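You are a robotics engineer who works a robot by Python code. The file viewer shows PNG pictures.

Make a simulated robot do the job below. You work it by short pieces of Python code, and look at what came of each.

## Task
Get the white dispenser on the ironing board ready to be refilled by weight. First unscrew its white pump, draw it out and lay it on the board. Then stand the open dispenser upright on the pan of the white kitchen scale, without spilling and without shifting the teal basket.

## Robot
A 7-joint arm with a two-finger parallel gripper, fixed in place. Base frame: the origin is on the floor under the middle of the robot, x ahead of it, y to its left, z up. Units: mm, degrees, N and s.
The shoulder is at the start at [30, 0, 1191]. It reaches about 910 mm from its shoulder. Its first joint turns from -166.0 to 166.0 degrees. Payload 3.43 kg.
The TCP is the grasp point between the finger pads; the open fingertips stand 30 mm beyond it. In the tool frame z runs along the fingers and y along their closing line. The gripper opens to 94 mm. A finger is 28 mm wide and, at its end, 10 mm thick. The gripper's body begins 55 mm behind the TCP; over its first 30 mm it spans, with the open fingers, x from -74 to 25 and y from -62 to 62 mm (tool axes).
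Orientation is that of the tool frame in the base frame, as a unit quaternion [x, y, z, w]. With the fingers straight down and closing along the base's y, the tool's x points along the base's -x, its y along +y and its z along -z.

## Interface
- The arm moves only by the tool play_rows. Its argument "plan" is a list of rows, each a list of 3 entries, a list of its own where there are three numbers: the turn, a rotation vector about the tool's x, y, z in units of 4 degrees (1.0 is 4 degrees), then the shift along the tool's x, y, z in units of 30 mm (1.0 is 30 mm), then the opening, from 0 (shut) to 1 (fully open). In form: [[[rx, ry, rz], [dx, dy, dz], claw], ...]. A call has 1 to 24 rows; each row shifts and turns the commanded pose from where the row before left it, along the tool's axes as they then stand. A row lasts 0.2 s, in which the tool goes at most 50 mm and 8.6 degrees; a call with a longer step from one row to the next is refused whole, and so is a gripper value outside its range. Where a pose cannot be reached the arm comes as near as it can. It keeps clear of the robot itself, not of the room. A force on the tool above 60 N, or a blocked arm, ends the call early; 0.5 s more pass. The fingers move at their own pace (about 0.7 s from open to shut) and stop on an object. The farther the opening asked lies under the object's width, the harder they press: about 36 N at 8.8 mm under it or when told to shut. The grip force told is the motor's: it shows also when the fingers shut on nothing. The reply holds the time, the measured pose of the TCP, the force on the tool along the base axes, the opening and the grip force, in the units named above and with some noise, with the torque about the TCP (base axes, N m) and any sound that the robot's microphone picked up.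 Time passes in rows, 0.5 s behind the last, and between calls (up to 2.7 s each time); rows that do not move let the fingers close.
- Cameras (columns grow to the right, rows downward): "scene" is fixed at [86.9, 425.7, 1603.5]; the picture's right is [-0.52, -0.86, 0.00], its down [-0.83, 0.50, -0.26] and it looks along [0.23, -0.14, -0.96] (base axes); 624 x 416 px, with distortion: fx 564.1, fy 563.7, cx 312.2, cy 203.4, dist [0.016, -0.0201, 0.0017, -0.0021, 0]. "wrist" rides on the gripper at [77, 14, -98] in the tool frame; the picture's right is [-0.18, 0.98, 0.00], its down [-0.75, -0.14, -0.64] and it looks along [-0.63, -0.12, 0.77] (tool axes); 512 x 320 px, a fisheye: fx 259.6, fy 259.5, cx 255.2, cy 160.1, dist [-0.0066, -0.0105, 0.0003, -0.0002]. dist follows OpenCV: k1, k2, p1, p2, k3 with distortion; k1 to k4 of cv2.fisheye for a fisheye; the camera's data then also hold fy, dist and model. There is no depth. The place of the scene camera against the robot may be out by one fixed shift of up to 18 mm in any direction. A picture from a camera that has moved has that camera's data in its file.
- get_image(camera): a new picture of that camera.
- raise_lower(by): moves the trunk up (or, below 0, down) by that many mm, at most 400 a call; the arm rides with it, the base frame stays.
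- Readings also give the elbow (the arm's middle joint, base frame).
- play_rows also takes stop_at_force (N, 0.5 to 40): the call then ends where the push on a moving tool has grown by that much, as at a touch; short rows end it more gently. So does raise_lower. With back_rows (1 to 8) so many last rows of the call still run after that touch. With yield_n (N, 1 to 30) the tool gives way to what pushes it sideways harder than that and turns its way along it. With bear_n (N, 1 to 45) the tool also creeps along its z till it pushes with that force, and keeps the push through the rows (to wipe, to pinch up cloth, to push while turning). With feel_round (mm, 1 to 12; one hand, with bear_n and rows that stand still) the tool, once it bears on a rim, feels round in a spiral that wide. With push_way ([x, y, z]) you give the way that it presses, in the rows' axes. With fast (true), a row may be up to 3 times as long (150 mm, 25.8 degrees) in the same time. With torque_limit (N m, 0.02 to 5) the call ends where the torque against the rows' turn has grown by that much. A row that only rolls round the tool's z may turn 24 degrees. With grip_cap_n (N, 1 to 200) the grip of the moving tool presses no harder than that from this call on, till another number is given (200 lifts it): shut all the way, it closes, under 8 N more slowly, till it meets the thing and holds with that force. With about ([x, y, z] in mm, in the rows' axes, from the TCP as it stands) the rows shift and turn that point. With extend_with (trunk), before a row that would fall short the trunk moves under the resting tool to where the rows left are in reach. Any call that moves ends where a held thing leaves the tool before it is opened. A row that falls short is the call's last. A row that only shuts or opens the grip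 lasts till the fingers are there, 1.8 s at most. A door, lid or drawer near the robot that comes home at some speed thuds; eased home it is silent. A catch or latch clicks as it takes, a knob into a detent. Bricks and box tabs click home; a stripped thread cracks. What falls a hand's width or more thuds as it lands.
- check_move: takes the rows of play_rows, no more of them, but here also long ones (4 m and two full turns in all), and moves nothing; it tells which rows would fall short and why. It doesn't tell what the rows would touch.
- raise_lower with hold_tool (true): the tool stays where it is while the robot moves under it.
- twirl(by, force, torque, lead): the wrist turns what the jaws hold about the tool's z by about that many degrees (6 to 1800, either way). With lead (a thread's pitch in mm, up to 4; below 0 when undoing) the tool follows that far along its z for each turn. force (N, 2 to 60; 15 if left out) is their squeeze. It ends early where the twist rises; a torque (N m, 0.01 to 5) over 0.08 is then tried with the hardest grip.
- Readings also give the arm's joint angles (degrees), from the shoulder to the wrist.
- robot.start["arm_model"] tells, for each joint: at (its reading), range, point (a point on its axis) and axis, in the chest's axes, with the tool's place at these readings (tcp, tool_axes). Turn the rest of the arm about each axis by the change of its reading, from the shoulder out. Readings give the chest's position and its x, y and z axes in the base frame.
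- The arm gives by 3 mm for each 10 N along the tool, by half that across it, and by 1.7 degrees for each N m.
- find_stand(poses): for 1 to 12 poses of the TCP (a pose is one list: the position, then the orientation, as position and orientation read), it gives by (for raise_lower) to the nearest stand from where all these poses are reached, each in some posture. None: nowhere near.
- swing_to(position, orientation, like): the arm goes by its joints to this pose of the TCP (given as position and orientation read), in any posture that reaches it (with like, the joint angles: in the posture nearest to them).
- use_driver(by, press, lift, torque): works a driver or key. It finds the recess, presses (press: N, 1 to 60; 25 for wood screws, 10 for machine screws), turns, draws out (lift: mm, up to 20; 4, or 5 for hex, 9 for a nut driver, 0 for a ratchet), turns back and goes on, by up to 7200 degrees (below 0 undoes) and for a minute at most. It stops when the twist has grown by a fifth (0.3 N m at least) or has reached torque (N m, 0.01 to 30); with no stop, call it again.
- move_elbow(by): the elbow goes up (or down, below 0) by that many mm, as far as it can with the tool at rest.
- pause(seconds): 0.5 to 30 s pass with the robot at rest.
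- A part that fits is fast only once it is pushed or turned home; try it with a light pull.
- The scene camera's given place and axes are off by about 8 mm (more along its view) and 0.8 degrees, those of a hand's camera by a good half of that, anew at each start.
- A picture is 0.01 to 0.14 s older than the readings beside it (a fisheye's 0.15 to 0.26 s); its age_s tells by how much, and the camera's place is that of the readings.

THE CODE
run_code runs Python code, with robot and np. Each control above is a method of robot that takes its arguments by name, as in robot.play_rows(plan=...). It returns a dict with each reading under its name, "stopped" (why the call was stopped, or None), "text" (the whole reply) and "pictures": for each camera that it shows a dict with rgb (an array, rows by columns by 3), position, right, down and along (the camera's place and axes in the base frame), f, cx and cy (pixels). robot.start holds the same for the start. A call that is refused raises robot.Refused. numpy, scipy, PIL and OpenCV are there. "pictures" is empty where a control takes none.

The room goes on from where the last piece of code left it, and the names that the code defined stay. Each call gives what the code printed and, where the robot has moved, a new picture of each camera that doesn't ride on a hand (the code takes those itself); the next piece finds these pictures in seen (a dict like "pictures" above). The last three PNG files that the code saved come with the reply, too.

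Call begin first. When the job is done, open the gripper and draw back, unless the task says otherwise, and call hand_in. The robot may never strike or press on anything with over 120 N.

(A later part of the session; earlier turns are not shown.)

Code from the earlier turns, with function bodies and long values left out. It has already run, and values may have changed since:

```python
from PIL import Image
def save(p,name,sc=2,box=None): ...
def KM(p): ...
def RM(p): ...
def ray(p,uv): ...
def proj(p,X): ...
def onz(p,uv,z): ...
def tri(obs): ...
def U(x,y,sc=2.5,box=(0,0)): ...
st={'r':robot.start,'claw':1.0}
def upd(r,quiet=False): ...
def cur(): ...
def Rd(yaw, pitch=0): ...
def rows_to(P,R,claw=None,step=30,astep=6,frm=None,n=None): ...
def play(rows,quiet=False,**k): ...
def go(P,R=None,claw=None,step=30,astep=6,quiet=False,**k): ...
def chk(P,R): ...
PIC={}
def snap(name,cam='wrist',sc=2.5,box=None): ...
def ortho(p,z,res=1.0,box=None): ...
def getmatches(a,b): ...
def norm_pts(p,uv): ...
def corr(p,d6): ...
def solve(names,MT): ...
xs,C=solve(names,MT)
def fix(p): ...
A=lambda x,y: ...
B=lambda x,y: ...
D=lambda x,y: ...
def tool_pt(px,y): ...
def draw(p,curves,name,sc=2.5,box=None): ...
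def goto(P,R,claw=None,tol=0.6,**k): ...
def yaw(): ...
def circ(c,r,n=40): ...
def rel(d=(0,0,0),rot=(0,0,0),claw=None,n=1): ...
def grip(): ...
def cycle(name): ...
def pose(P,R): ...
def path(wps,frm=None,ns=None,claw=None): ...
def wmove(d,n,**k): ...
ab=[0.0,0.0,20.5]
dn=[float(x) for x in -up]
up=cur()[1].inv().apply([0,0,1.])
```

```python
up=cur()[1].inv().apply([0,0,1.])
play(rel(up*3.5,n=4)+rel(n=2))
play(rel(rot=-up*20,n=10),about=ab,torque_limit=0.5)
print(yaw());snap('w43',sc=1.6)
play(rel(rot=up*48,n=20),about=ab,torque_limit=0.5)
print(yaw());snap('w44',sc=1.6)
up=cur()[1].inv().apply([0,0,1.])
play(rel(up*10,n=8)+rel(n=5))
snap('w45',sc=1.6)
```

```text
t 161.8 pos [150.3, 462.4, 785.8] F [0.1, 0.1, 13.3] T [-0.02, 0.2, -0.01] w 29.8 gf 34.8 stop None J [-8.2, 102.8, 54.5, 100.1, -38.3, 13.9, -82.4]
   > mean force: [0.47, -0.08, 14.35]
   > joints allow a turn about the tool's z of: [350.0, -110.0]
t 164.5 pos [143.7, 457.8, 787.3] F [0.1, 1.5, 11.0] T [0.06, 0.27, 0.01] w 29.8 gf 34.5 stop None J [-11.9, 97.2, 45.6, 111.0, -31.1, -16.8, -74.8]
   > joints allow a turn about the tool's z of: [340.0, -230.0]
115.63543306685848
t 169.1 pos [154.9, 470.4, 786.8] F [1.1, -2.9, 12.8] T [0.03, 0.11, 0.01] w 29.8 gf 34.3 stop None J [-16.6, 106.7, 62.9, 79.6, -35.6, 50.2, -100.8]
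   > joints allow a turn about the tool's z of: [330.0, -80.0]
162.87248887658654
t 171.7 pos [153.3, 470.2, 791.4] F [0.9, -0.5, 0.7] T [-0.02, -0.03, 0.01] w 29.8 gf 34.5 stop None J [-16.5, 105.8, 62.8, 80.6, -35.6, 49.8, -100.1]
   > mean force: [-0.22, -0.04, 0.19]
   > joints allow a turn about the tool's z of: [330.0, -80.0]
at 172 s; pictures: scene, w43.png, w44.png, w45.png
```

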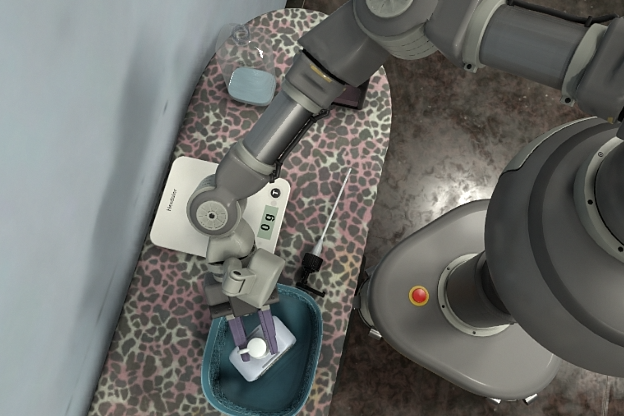

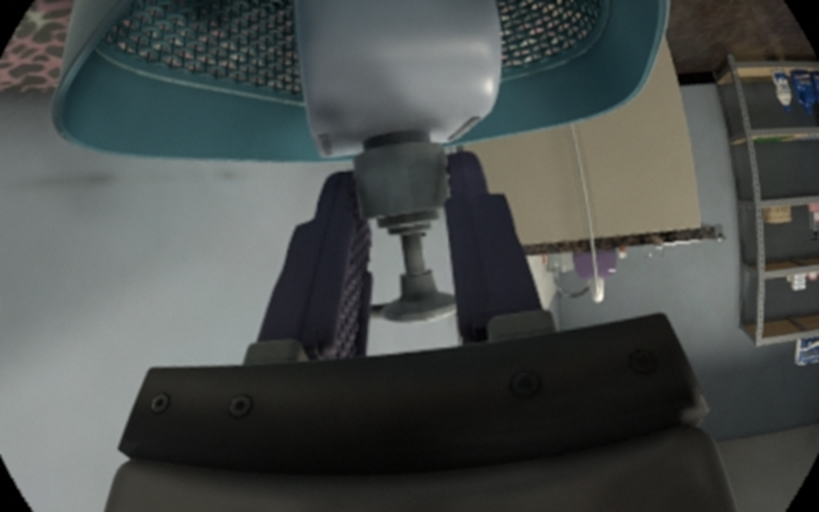

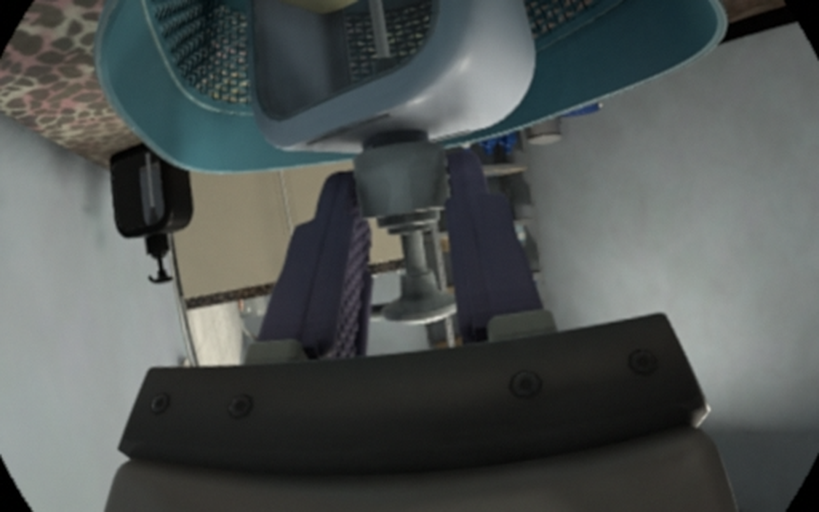

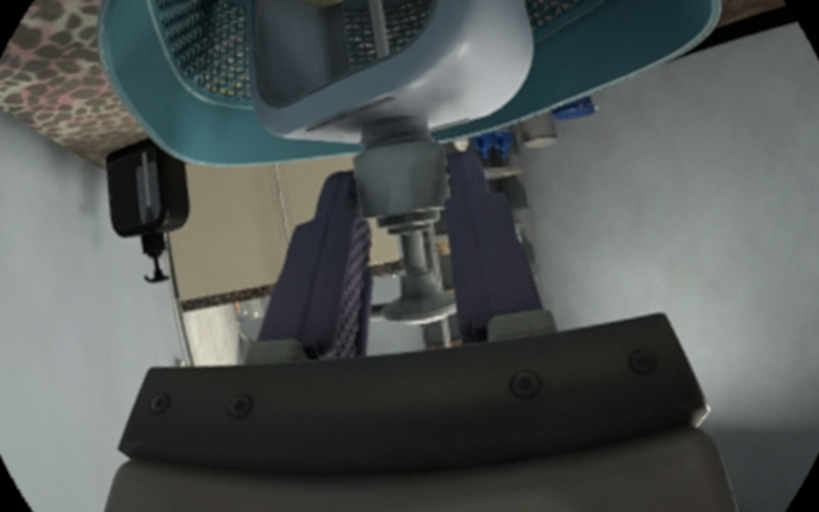

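```python
up=cur()[1].inv().apply([0,0,1.])
play(rel(up*45,n=12),stop_at_force=3,grip_cap_n=25)
snap('w46',sc=2)
```

```text
t 174.6 pos [154.3, 469.8, 836.8] F [0.4, 0.4, -0.4] T [-0.02, -0.01, 0.01] w 30.2 gf 22.6 stop None J [-15.0, 100.7, 63.9, 86.4, -34.3, 49.1, -96.4]
   > joints allow a turn about the tool's z of: [330.0, -90.0]
at 175 s; pictures: scene, w46.png
```

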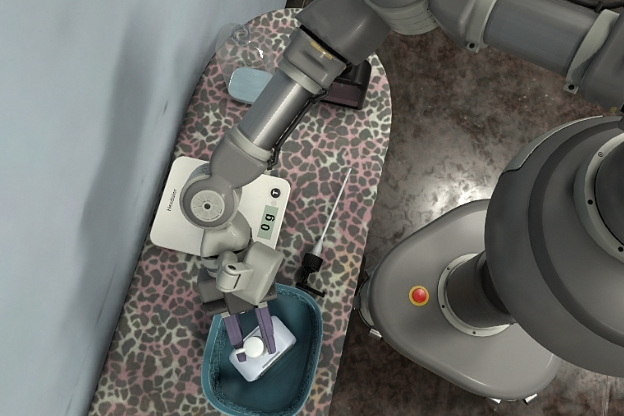

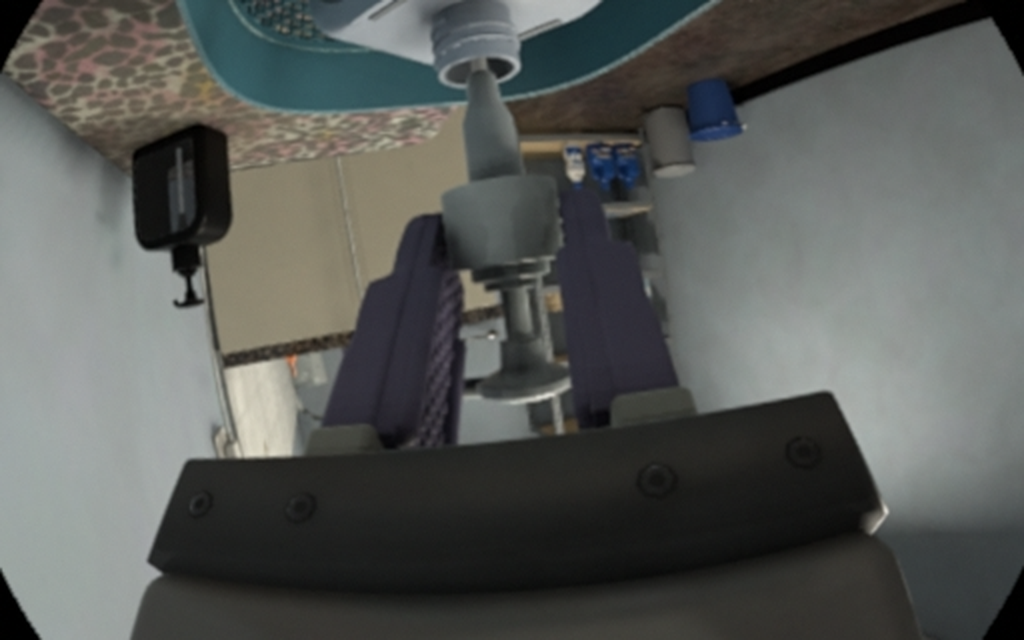

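```python
up=cur()[1].inv().apply([0,0,1.])
r=play(rel(up*80,n=18),stop_at_force=3)
upd(robot.pause(seconds=6))
if not r['stopped']: play(rel(up*30,n=6))
snap('w47',sc=2)
P,R=cur()
print(R.as_euler('ZYX',degrees=True),st['r']['elbow'])
```

```text
t 178.9 pos [152.4, 470.2, 916.8] F [0.1, -0.6, -0.6] T [-0.01, 0.03, -0.03] w 30.2 gf 22.1 stop None J [-13.0, 92.3, 67.5, 94.0, -31.2, 49.2, -90.6]
   > joints allow a turn about the tool's z of: [330.0, -100.0]
t 184.9 pos [152.6, 470.3, 917.2] F [0.9, -0.6, 0.5] T [0.0, 0.0, 0.0] w 30.2 gf 22.9 stop None J [-13.0, 92.3, 67.5, 94.0, -31.1, 49.2, -90.6]
   > mean force: [-0.01, -0.07, -0.21]
t 186.6 pos [152.8, 471.8, 946.8] F [-0.5, -0.5, -1.1] T [0.0, 0.02, 0.04] w 30.2 gf 21.9 stop None J [-12.6, 89.3, 69.2, 95.8, -29.7, 49.7, -88.6]
   > joints allow a turn about the tool's z of: [330.0, -100.0]
[-17.4  55.5 179.5] [377.3, 115.1, 1180.9]
at 187 s; pictures: scene, w47.png
```

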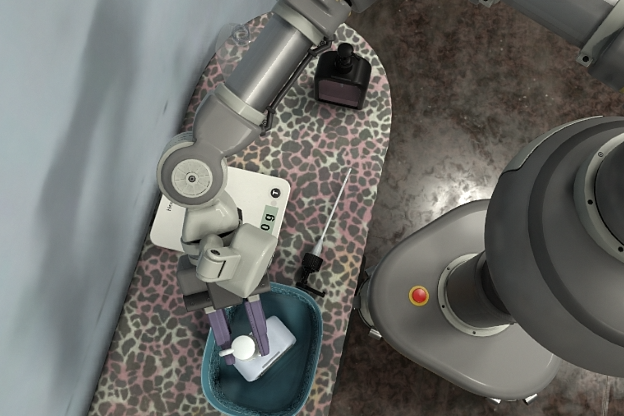

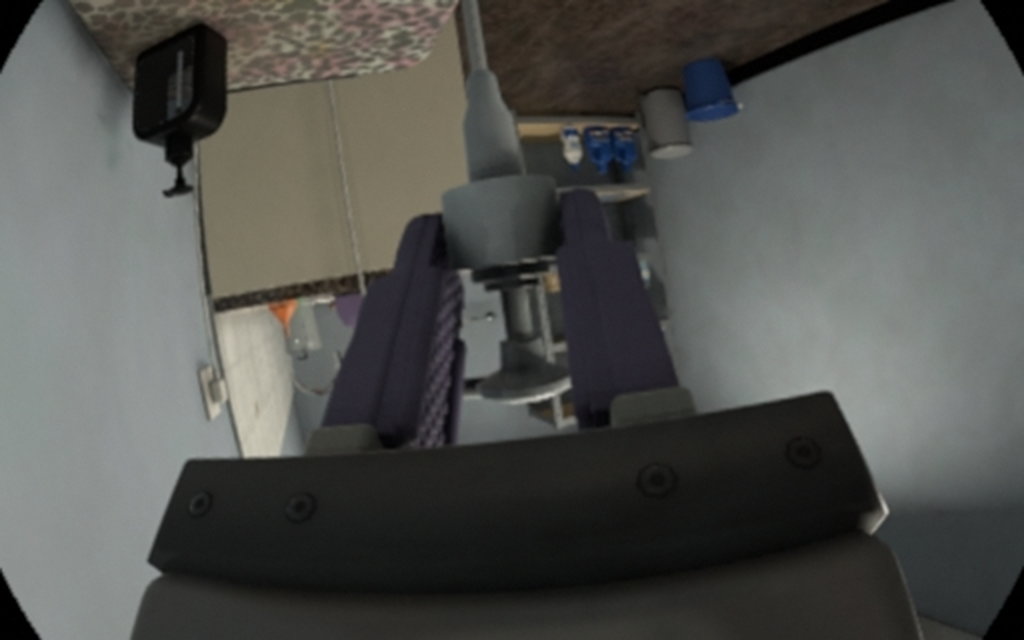

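```python
Rf=Rd(225,-34.5)
cc=np.array([8.7,0,26.4])
Pf=np.array([-45,622,655.5])-Rf.apply(cc)
wps=[([70,540,940],Rd(175,15)),([-30,590,860],Rf),(Pf+[0,0,80],Rf),(Pf,Rf)]
print(Pf,robot.check_move(plan=path(wps))['text'])
go(*wps[0],step=20,astep=4);print(st['r']['elbow'])
go(*wps[1],step=20,astep=4);print(st['r']['elbow'])
snap('w48',sc=2)
```

```text
[-60.6 606.4 672.3] every row is in reach
t 189.2 pos [71.5, 541.1, 940.2] F [-0.1, -0.4, -0.5] T [-0.03, 0.0, 0.03] w 30.2 gf 22.5 stop None J [-47.3, 66.4, 51.9, 90.9, -45.2, 47.3, -64.2]
   > joints allow a turn about the tool's z of: [310.0, -120.0]
[242.4, 269.9, 1316.7]
t 193.4 pos [-32.1, 589.1, 859.1] F [1.2, -0.4, 0.6] T [0.03, -0.04, 0.01] w 30.2 gf 22.4 stop None J [-88.8, 67.8, 24.5, 89.7, -95.0, 47.7, -47.1]
   > joints allow a turn about the tool's z of: [220.0, -120.0]
[24.8, 346.5, 1296.6]
at 193 s; pictures: scene, w48.png
```

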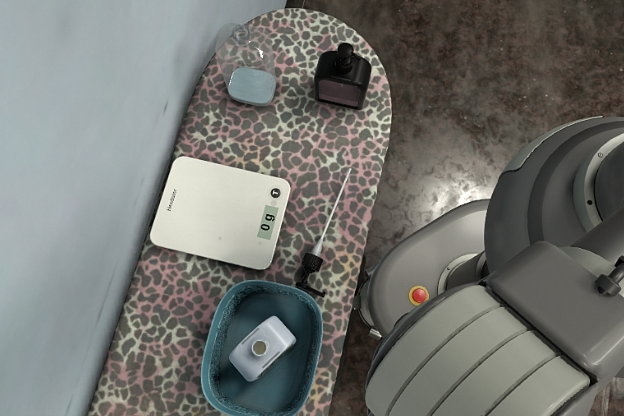

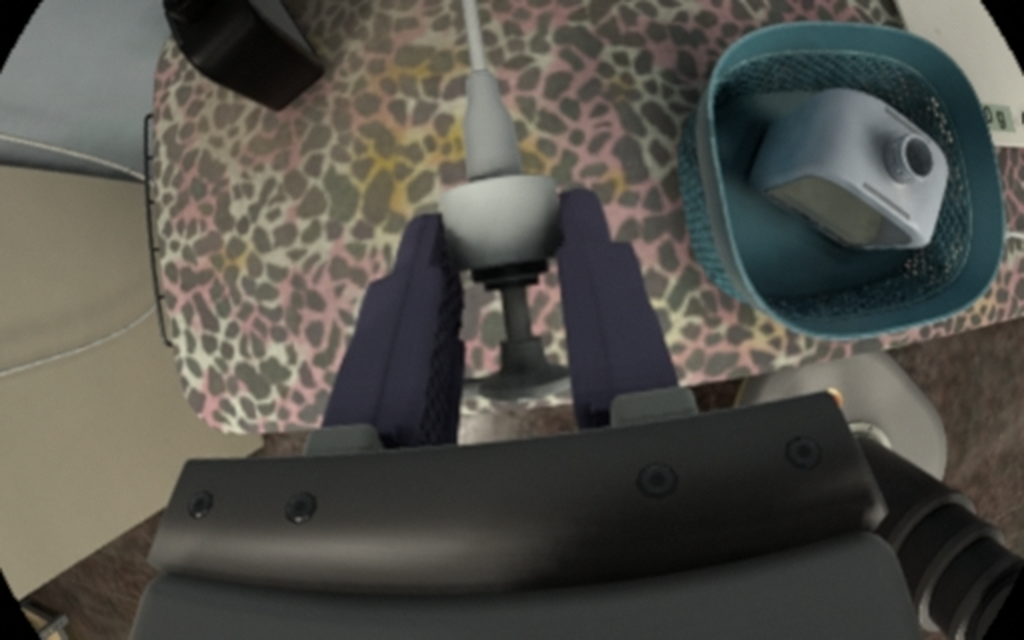

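```python
p=fix(PIC['w48'])
print('edge',[onz(p,U(*u,2),640) for u in ((300,430),(520,405),(720,378))])
c0=np.array([-45,622,640.]);dv=np.array([.7071,.7071,0])
draw(p,[(np.array([c0+dv*t for t in range(-48,120,6)]),'red')],'a.png',2)
Pf2=Pf+dv*20
print(robot.check_move(plan=path([(Pf2+[0,0,80],Rf),(Pf2,Rf)]))['text'])
go(Pf2+[0,0,90],Rf,step=20)
go(Pf2+[0,0,25],Rf,step=10,stop_at_force=4)
print(st['r']['elbow'])
snap('w49',sc=2)
```

```text
edge [array([-231.6,  671. ,  640. ]), array([-107.8,  551.7,  640. ]), array([-10.3, 452.8, 640. ])]
every row is in reach
t 195.1 pos [-46.6, 619.2, 761.9] F [-0.4, -0.1, -0.1] T [0.03, -0.02, -0.03] w 30.2 gf 21.8 stop None J [-93.1, 84.1, 22.4, 69.9, -94.5, 46.0, -51.3]
   > joints allow a turn about the tool's z of: [230.0, -120.0]
t 198.1 pos [-46.3, 620.0, 698.0] F [-0.2, 0.4, -0.8] T [0.02, 0.0, -0.01] w 30.2 gf 22.2 stop None J [-95.1, 94.0, 21.1, 58.6, -94.4, 44.0, -53.0]
   > joints allow a turn about the tool's z of: [230.0, -110.0]
[-13.6, 359.5, 1131.2]
at 198 s; pictures: scene, a.png, w49.png
```

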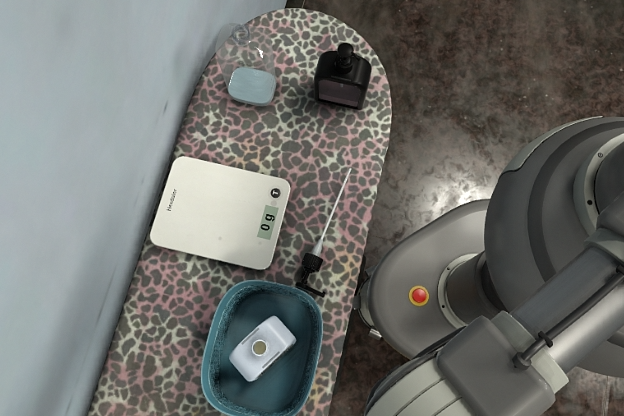

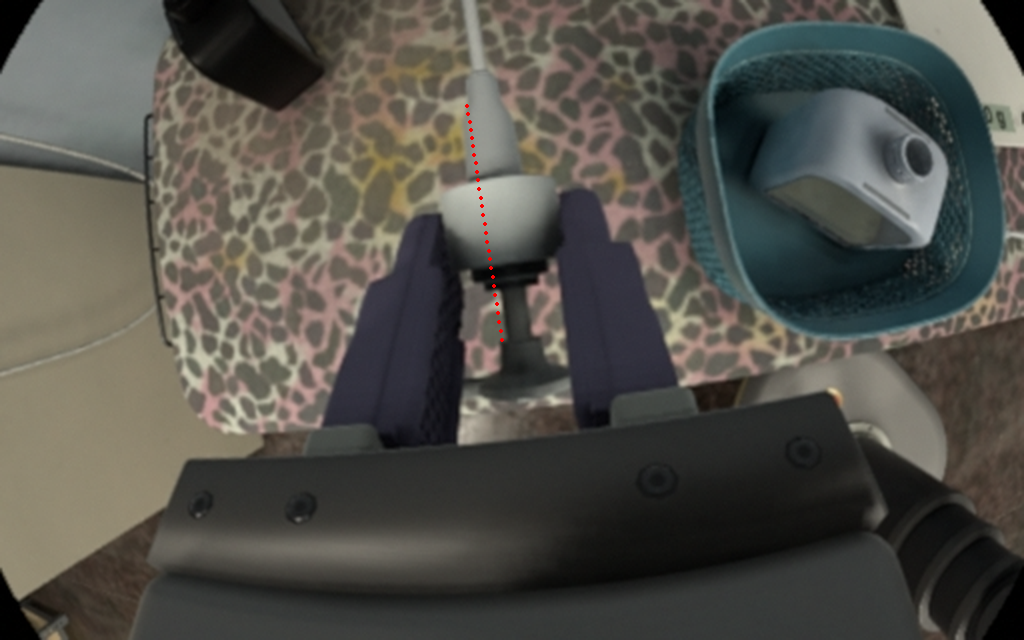

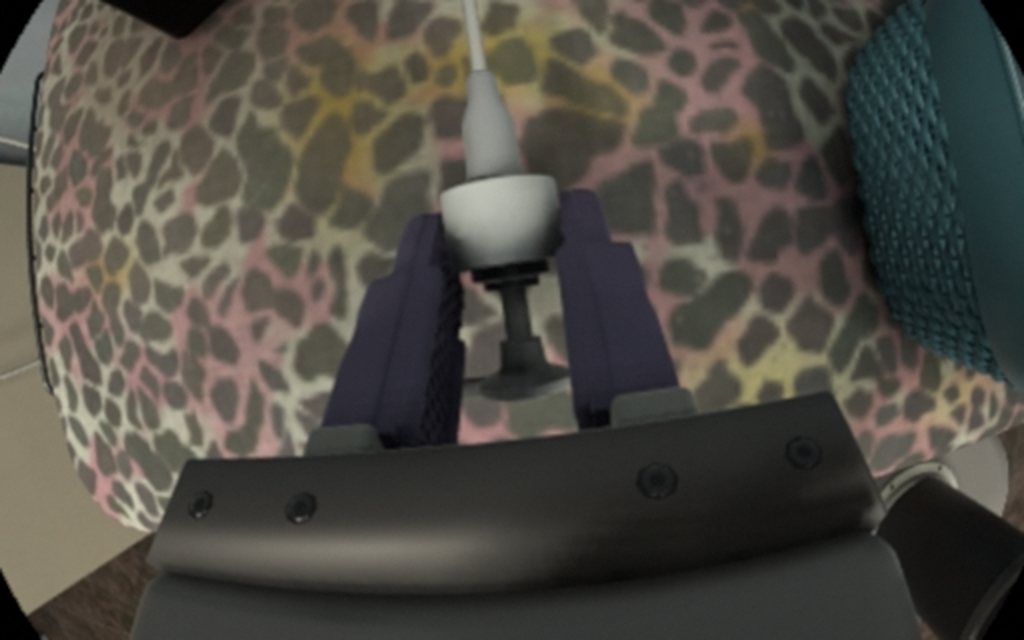

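```python
up=cur()[1].inv().apply([0,0,1.])
r=play(rel(-up*32,n=22),stop_at_force=2.0)
upd(robot.pause(seconds=0.8))
snap('w50',sc=2)
```

```text
t 202.4 pos [-45.1, 620.2, 673.2] F [0.2, -1.2, 1.4] T [-0.02, -0.01, -0.01] w 30.2 gf 22.2 stop stopped in row 19: the force on the tool changed by as much as was asked; the commanded pose now lies on the row's line, as far along as the tool got J [-95.9, 98.5, 21.0, 52.8, -93.7, 43.2, -54.8]
   > joints allow a turn about the tool's z of: [230.0, -110.0]
   > stopped in row 19: the force on the tool changed by as much as was asked; the commanded pose now lies on the row's line, as far along as the tool got
t 203.2 pos [-45.2, 620.2, 673.2] F [0.1, -1.0, 0.9] T [0.0, -0.01, 0.02] w 30.2 gf 22.4 stop None J [-95.9, 98.5, 21.0, 52.8, -93.7, 43.2, -54.8]
   > mean force: [0.18, -0.54, 1.37]
at 203 s; pictures: scene, w50.png
```

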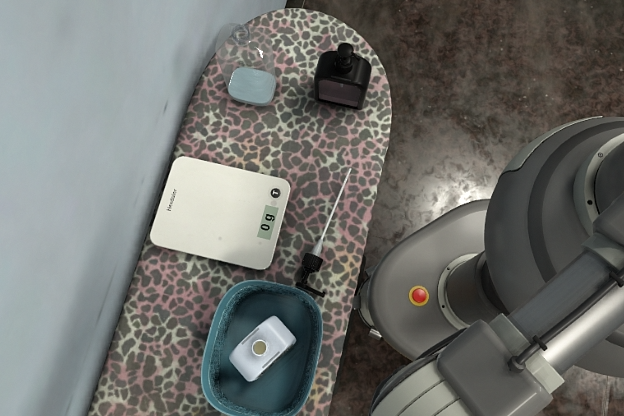

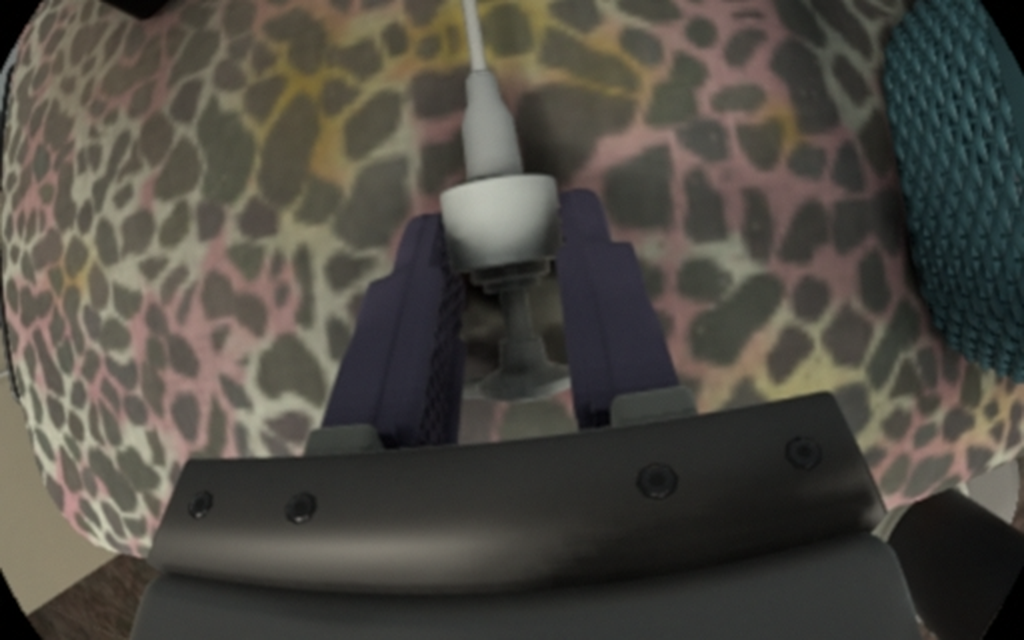

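```python
play(rel(claw=0.38)+rel(claw=0.38,n=3),quiet=True)
play(rel(claw=0.6)+rel(claw=0.9)+rel(claw=0.9,n=3))
snap('w51',sc=2)
up=cur()[1].inv().apply([0,0,1.])
play(rel(up*30,n=5)+rel(up*120,n=6))
snap('w52',sc=2)
```

```text
t 206.3 pos [-44.2, 621.8, 673.6] F [-0.6, -0.6, 0.3] T [-0.01, 0.0, 0.03] w 85.0 gf 0.0 stop None J [-95.8, 98.4, 21.0, 53.0, -93.7, 43.2, -54.8]
   > mean force: [-0.1, 0.04, -0.1]
   > joints allow a turn about the tool's z of: [230.0, -110.0]
t 209.2 pos [-46.4, 619.0, 823.9] F [0.0, 0.8, 0.9] T [0.0, 0.01, 0.01] w 85.0 gf 0.1 stop None J [-92.1, 75.7, 22.9, 77.0, -91.3, 46.8, -52.8]
   > joints allow a turn about the tool's z of: [220.0, -110.0]
at 209 s; pictures: scene, w51.png, w52.png
```

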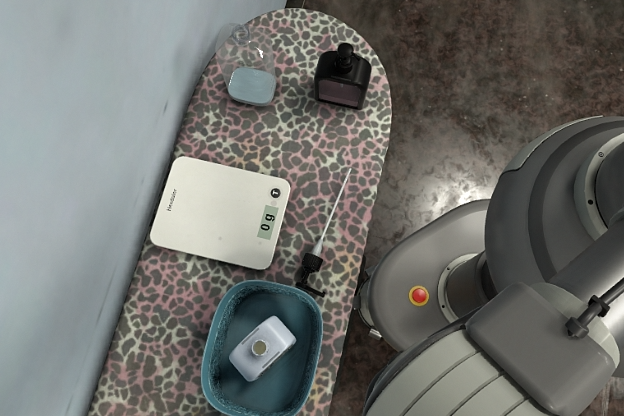

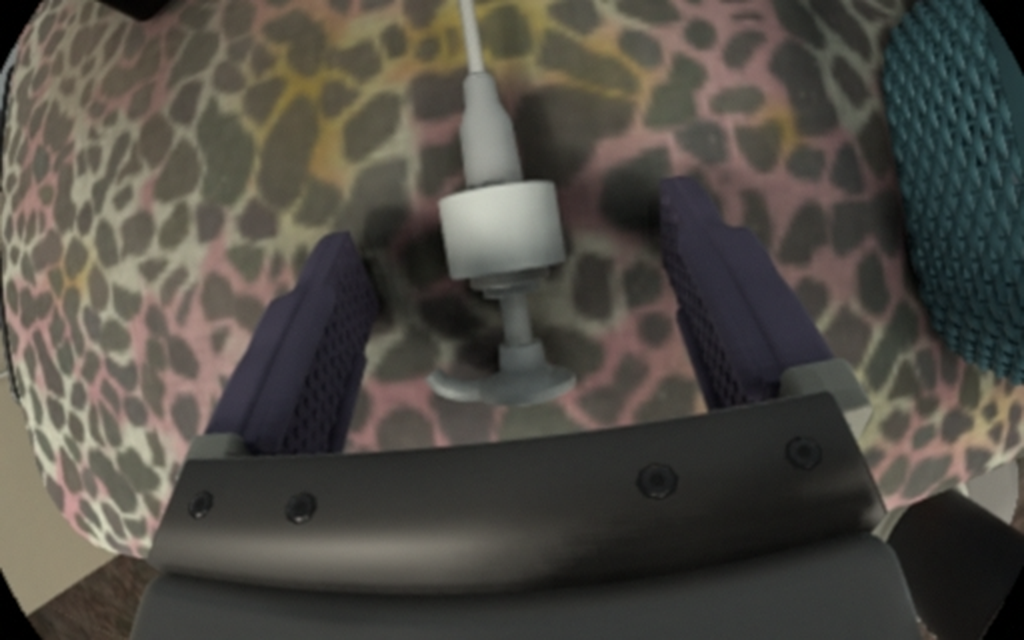

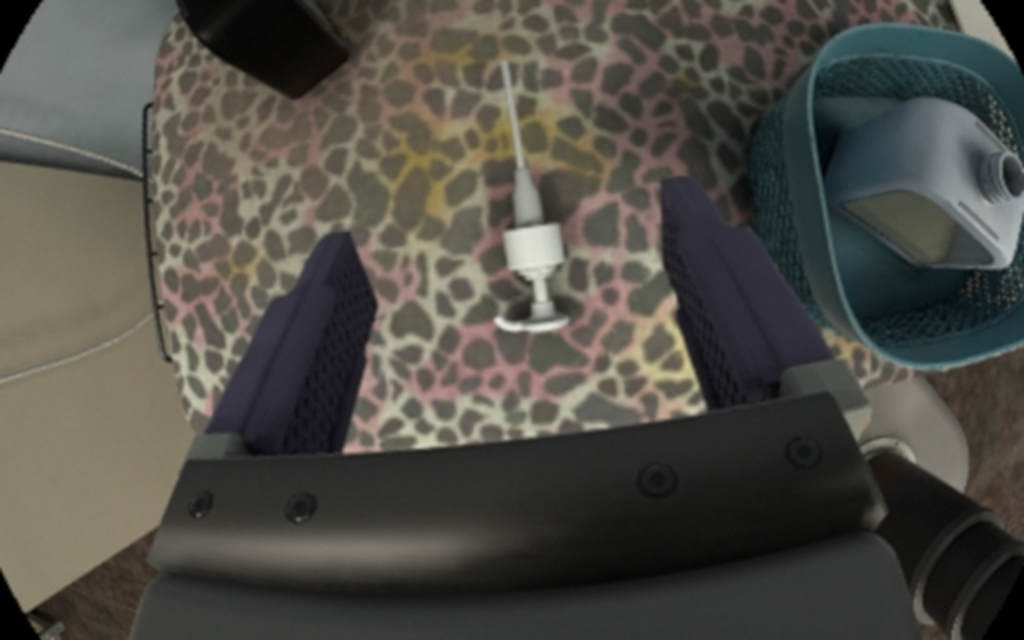

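```python
S1=fix(robot.get_image(camera='scene')['pictures']['scene']);PIC['s1']=S1
bx=(60,210,400,550)
im=Image.fromarray(ortho(S1,750,0.15,bx));im.save('a.png')
go([40,540,900],Rd(170,0),step=25,astep=6)
snap('w53',sc=2)
```

```text
t 211.9 pos [38.9, 543.7, 899.1] F [-0.6, 0.1, -0.6] T [-0.01, -0.01, 0.04] w 85.0 gf 0.1 stop None J [-62.2, 65.0, 40.9, 89.9, -54.6, 46.7, -44.0]
   > joints allow a turn about the tool's z of: [290.0, -130.0]
at 212 s; pictures: scene, a.png, w53.png
```

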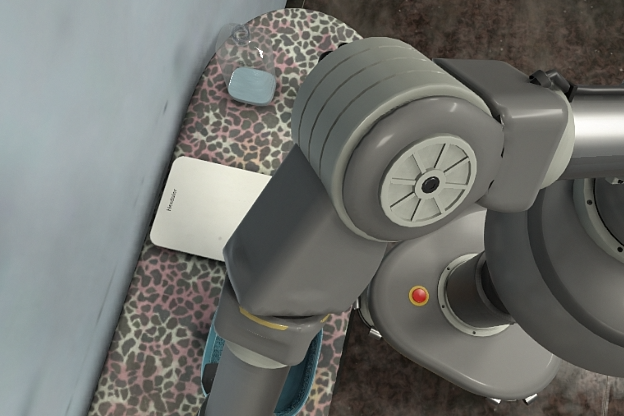

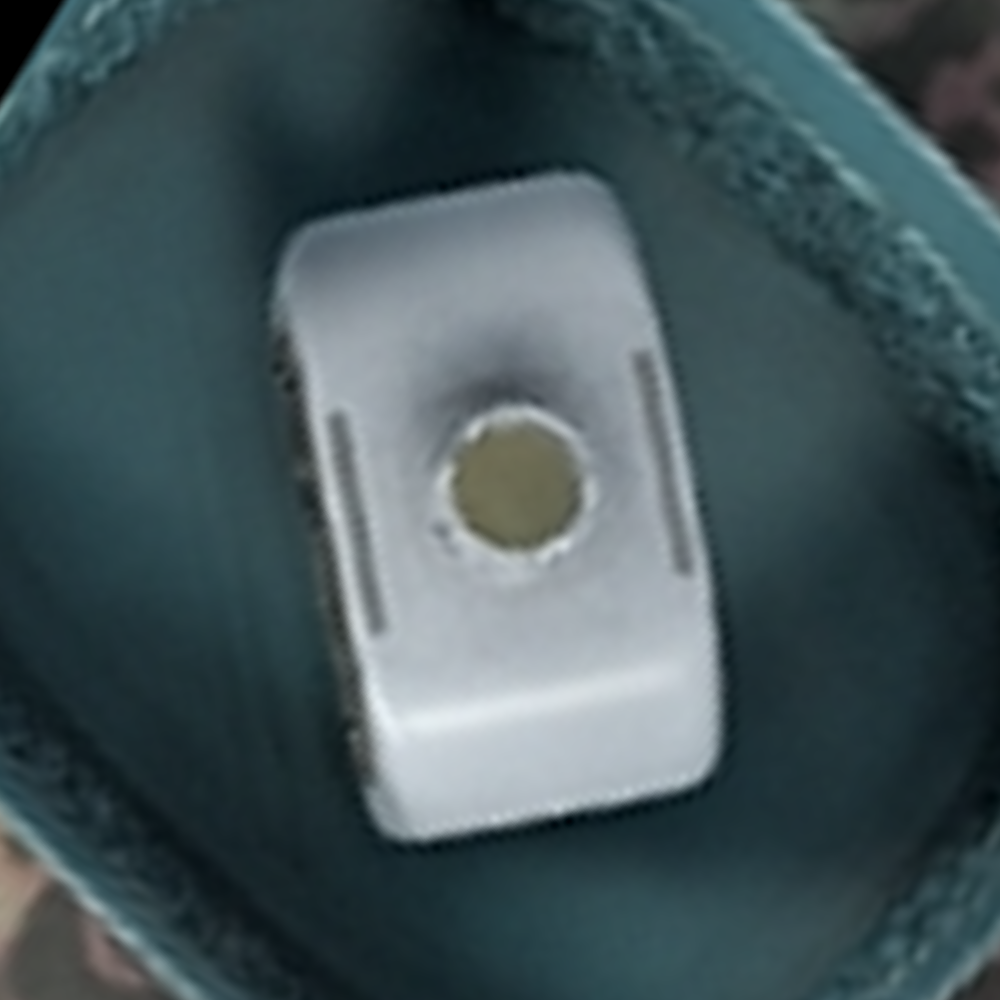

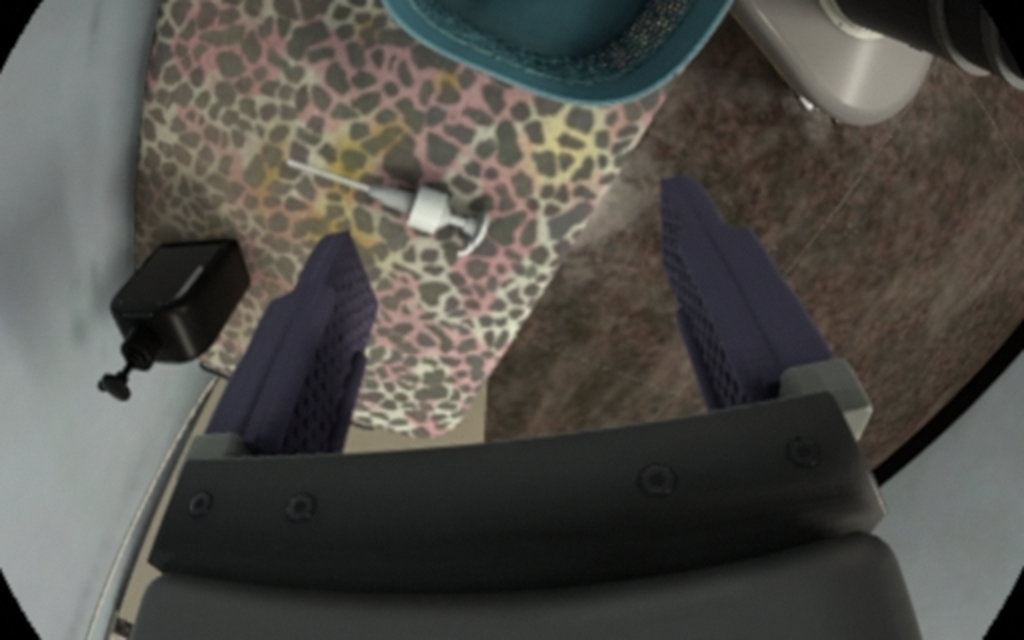

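```python
T=tri([(C['w0'],U(877,29)),(C['w1'],U(490,88)),(C['w2'],U(340,305)),(C['w3'],U(360,115)),(C['s0'],U(688,482))]);print(T)
zs=T[0][2]
bx=(230,550,270,590)
im=Image.fromarray(ortho(C['w1'],zs,0.4,bx));im.save('a.png')
BP=np.array([136.3,476.0])
go([*BP,860],Rd(100.6),claw=0.88,step=25,astep=7)
p=fix(snap('w54'))
```

```text
(array([359. , 324.4, 659.6]), [0.2, 0.3, 0.4, 0.5, 0.5])
t 214.5 pos [135.8, 473.1, 860.3] F [0.2, 0.5, -0.7] T [-0.03, 0.02, 0.0] w 83.0 gf 0.0 stop None J [-60.8, 58.9, 21.8, 101.4, -42.4, 28.4, 10.9]
   > joints allow a turn about the tool's z of: [250.0, -200.0]
at 214 s; pictures: scene, a.png, w54.png
```

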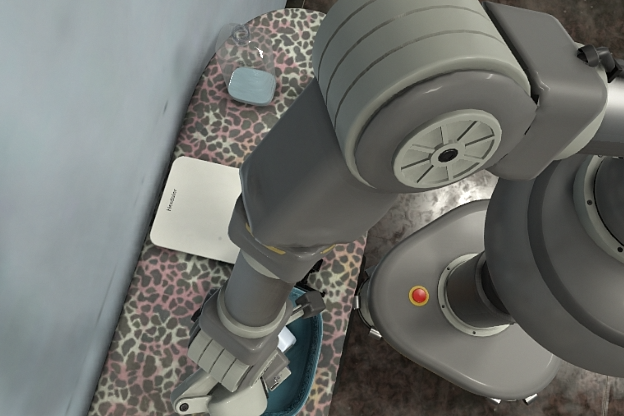

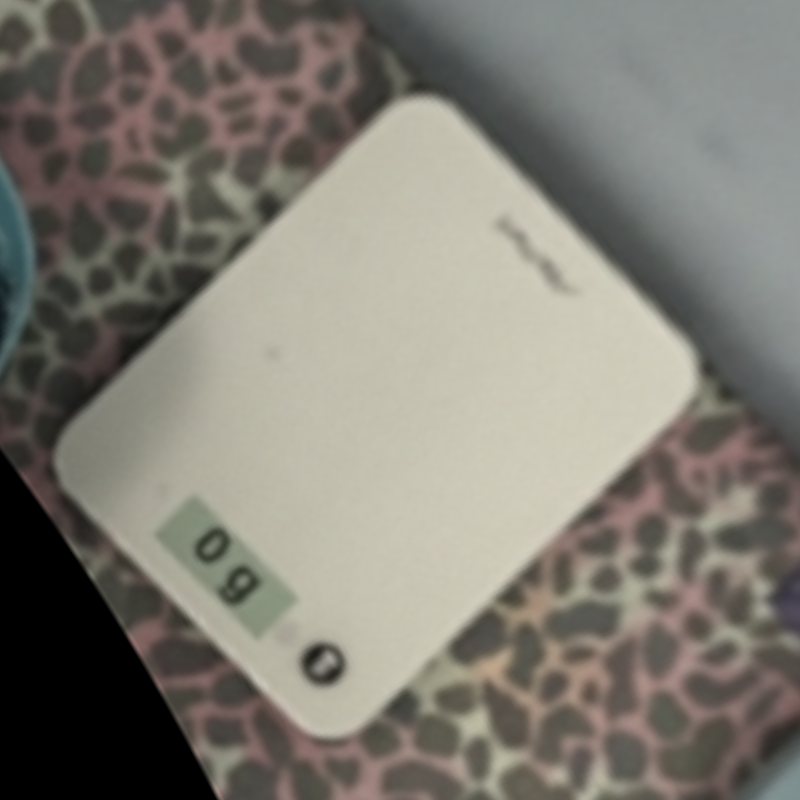

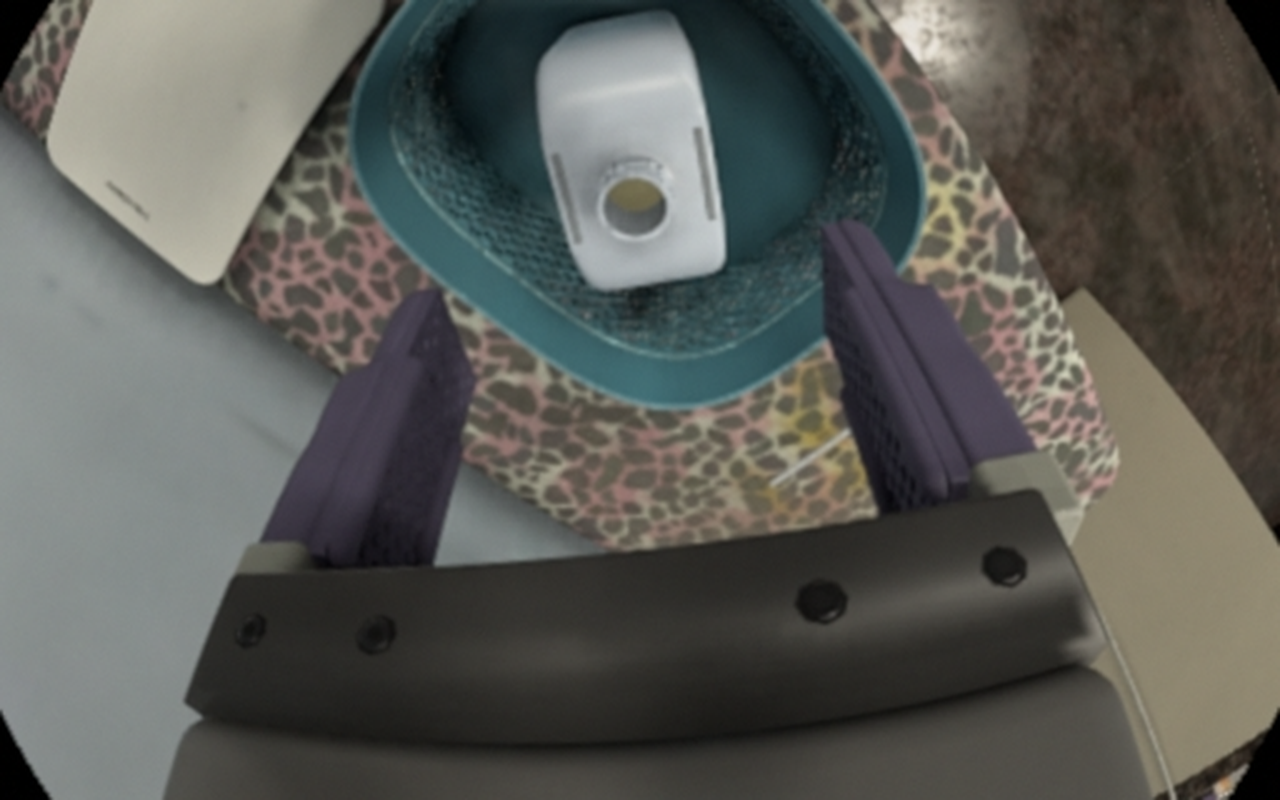

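```python
P,R=cur()
pts=np.array([R.inv().apply(onz(p,U(*u),750)-P) for u in ((556,153),(578,243),(698,127),(712,219))]);print(pts,pts.mean(0))
dirv=(pts[0]-pts[1])+(pts[2]-pts[3]);ang=np.degrees(np.arctan2(dirv[1],dirv[0]));print(ang)
m=pts.mean(0)
play(rel((m[0],m[1],60),rot=(0,0,ang),n=5),quiet=True)
play(rel((0,0,56),n=12),stop_at_force=3)
p=fix(snap('w55'))
```

```text
[[ 13.5 -24.4 110.4]
 [-20.8 -24.9 110.2]
 [ 13.7  22.8 110.3]
 [-20.1  22.8 110.1]] [ -3.5  -0.9 110.3]
0.44895238826452877
t 218.9 pos [138.4, 477.0, 744.3] F [0.2, -0.3, -1.1] T [0.0, 0.01, -0.02] w 83.0 gf 0.0 stop None J [-64.8, 75.1, 16.4, 90.3, -46.6, 22.2, 13.7]
   > joints allow a turn about the tool's z of: [240.0, -200.0]
at 219 s; pictures: scene, w55.png
```

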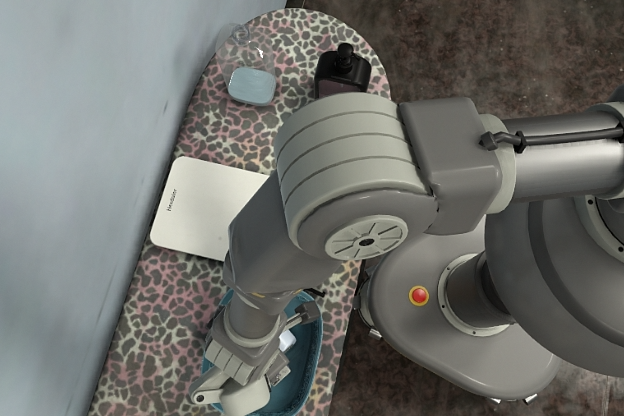

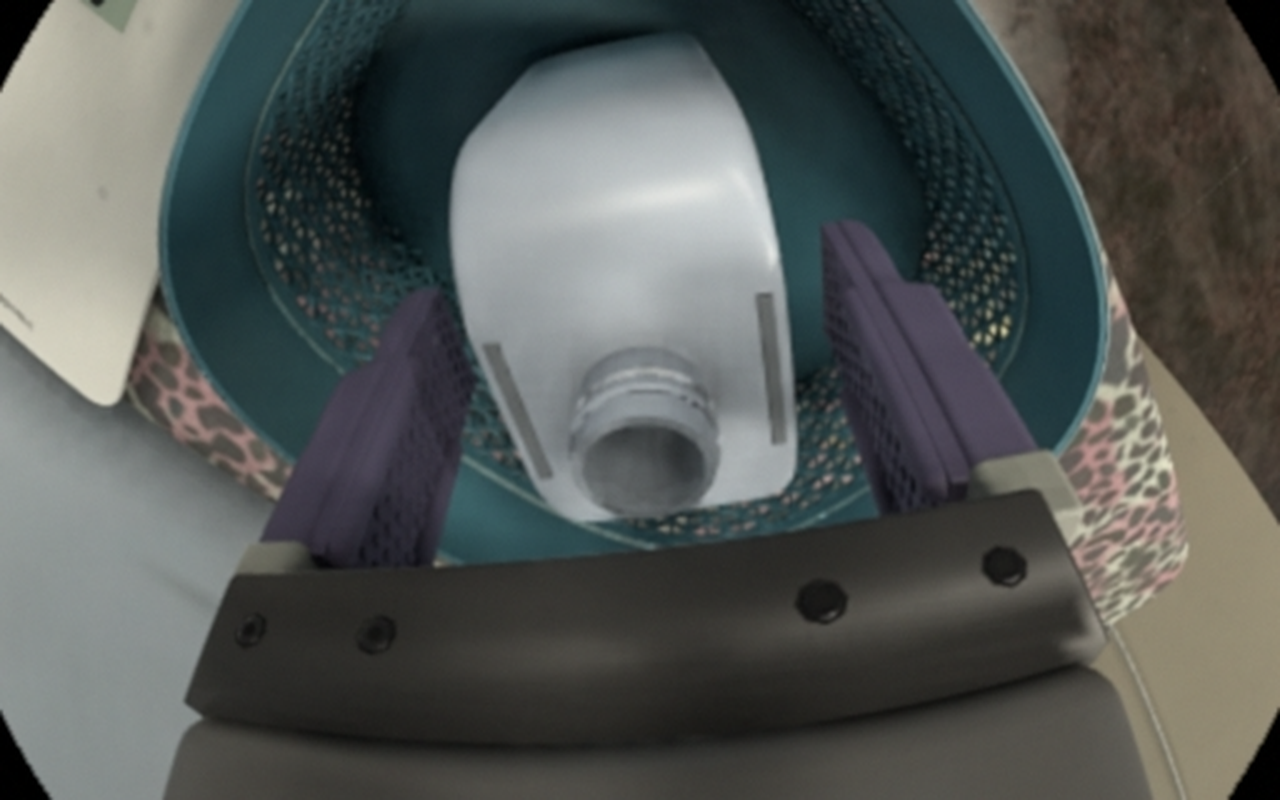

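```python
P,R=cur()
pts=np.array([R.inv().apply(onz(p,U(*u),750)-P) for u in ((491,344),(546,477),(764,293),(779,443))]);print(pts,pts.mean(0))
m=pts.mean(0)
play(rel((0,m[1],8),n=4),stop_at_force=3,quiet=True)
play(rel(claw=0.68)+rel(claw=0.68,n=1),quiet=True)
play(rel(claw=0.0)+rel(claw=0.0,n=3),grip_cap_n=14)
zg=cur()[0][2]
play(rel((0,0,-12),n=6)+rel(n=4))
snap('w56',sc=2)
```

```text
[[ 18.  -21.3  -5.6]
 [-15.2 -20.8  -5.9]
 [ 19.5  25.4  -5.5]
 [-14.4  26.1  -5.7]] [ 2.   2.3 -5.7]
t 223.4 pos [135.8, 474.7, 736.1] F [0.7, -1.3, 1.3] T [-0.02, 0.0, 0.0] w 58.2 gf 14.5 stop None J [-66.0, 75.7, 15.1, 90.3, -46.9, 20.6, 14.9]
   > mean force: [0.0, -0.11, 0.56]
   > joints allow a turn about the tool's z of: [240.0, -200.0]
t 225.5 pos [135.8, 476.3, 748.9] F [1.2, 0.3, -1.9] T [-0.02, -0.01, 0.0] w 58.2 gf 14.2 stop None J [-65.6, 74.0, 15.6, 91.6, -46.6, 21.2, 14.7]
   > mean force: [-0.01, 0.09, -1.84]
   > joints allow a turn about the tool's z of: [240.0, -200.0]
at 226 s; pictures: scene, w56.png
```

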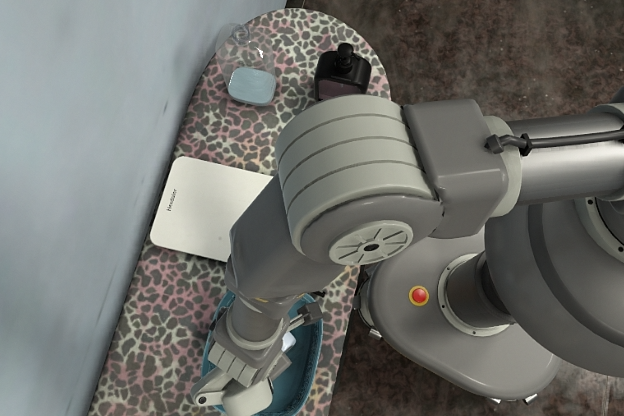

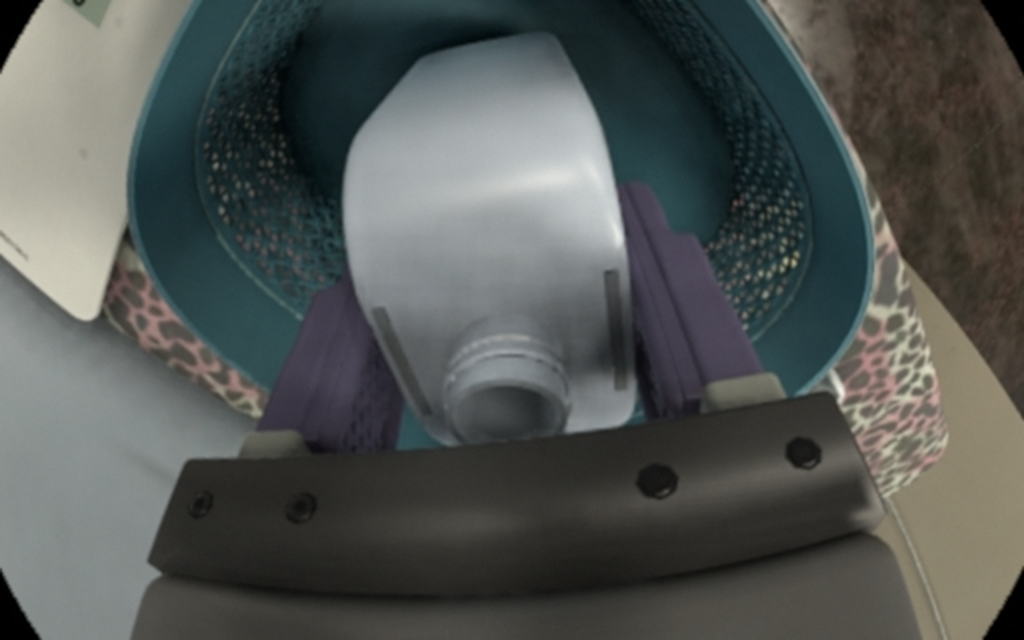

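```python
r=play(rel((0,0,-130),n=20),stop_at_force=4)
if not r['stopped']:
    SP=np.array([386.,428.])
    print(robot.check_move(plan=path([([*SP,878],Rd(135)),([*SP,750],Rd(135))]))['text'])
    go([*SP,878],Rd(135),step=12,astep=2)
    print(st['r']['elbow'])
p=fix(snap('w57',sc=2))
```

```text
t 231.2 pos [134.3, 476.1, 877.9] F [0.2, 0.0, -2.2] T [0.0, -0.04, 0.0] w 58.2 gf 14.1 stop None J [-60.6, 57.1, 22.7, 101.9, -41.4, 29.7, 10.9]
   > joints allow a turn about the tool's z of: [240.0, -200.0]
every row is in reach
t 236.1 pos [385.8, 429.3, 879.4] F [0.9, -0.5, -1.8] T [-0.01, 0.01, 0.02] w 58.2 gf 14.1 stop None J [-27.9, 67.0, 35.2, 84.2, -48.5, 45.2, -52.9]
   > joints allow a turn about the tool's z of: [290.0, -130.0]
[327.4, 184.1, 1306.5]
at 236 s; pictures: scene, w57.png
```

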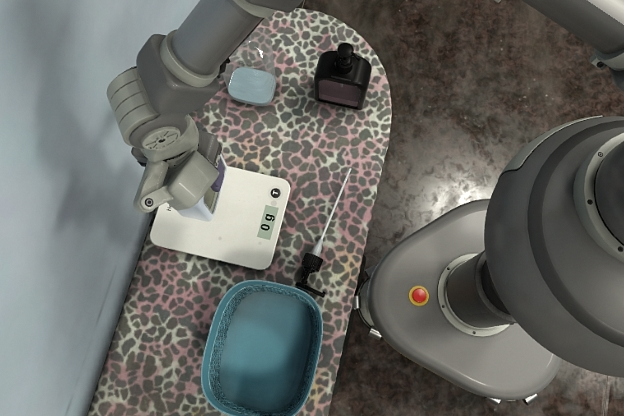

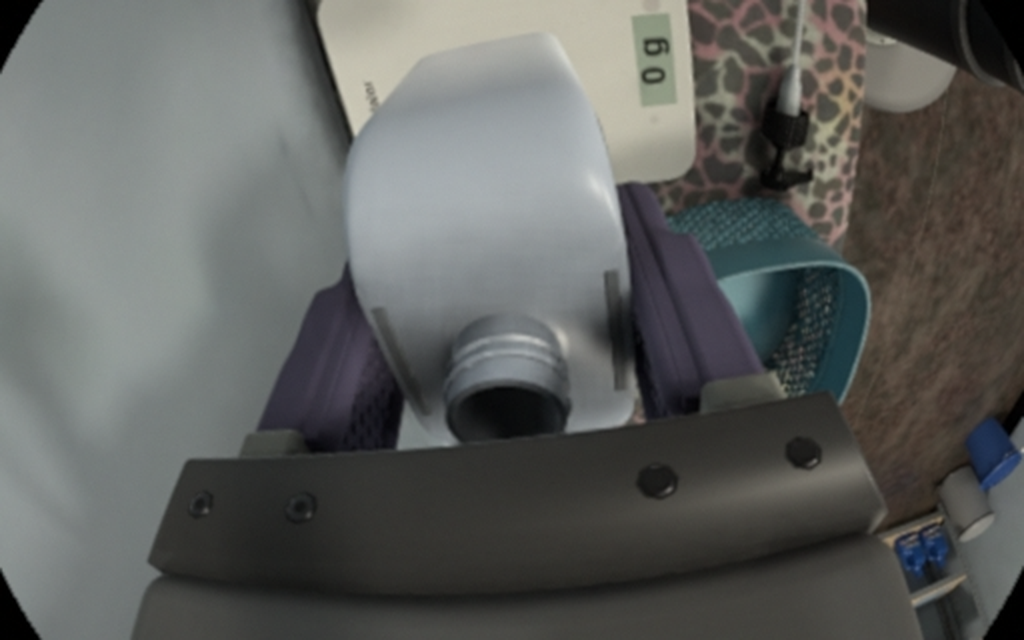

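```python
r=go([*SP,768],Rd(135),step=8,stop_at_force=4)
print(cur()[1].apply([0,0,1]).round(3).tolist())
if not r['stopped']:
    r=play(rel((0,0,22),n=22),stop_at_force=2.5)
upd(robot.pause(seconds=1.0))
snap('w58',sc=2)
```

```text
t 241.1 pos [388.7, 429.9, 767.4] F [0.5, 1.1, -1.9] T [-0.03, -0.01, 0.01] w 58.2 gf 14.5 stop None J [-31.4, 79.8, 30.3, 75.8, -52.3, 38.7, -52.4]
   > joints allow a turn about the tool's z of: [290.0, -130.0]
[-0.002, 0.001, -1.0]
t 245.3 pos [388.5, 427.3, 750.6] F [0.6, -0.5, -1.7] T [0.01, -0.03, 0.03] w 58.2 gf 14.0 stop stopped in row 19: the force on the tool changed by as much as was asked; the commanded pose now lies on the row's line, as far along as the tool got J [-32.1, 81.7, 29.4, 74.3, -52.7, 37.6, -52.2]
   > joints allow a turn about the tool's z of: [290.0, -130.0]
   > stopped in row 19: the force on the tool changed by as much as was asked; the commanded pose now lies on the row's line, as far along as the tool got
t 246.3 pos [388.4, 429.1, 750.9] F [-0.5, 0.2, -1.0] T [-0.04, -0.01, 0.0] w 58.2 gf 13.8 stop None J [-32.0, 81.6, 29.4, 74.5, -52.7, 37.5, -52.1]
   > mean force: [-0.16, -0.1, -1.59]
at 246 s; pictures: scene, w58.png
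```

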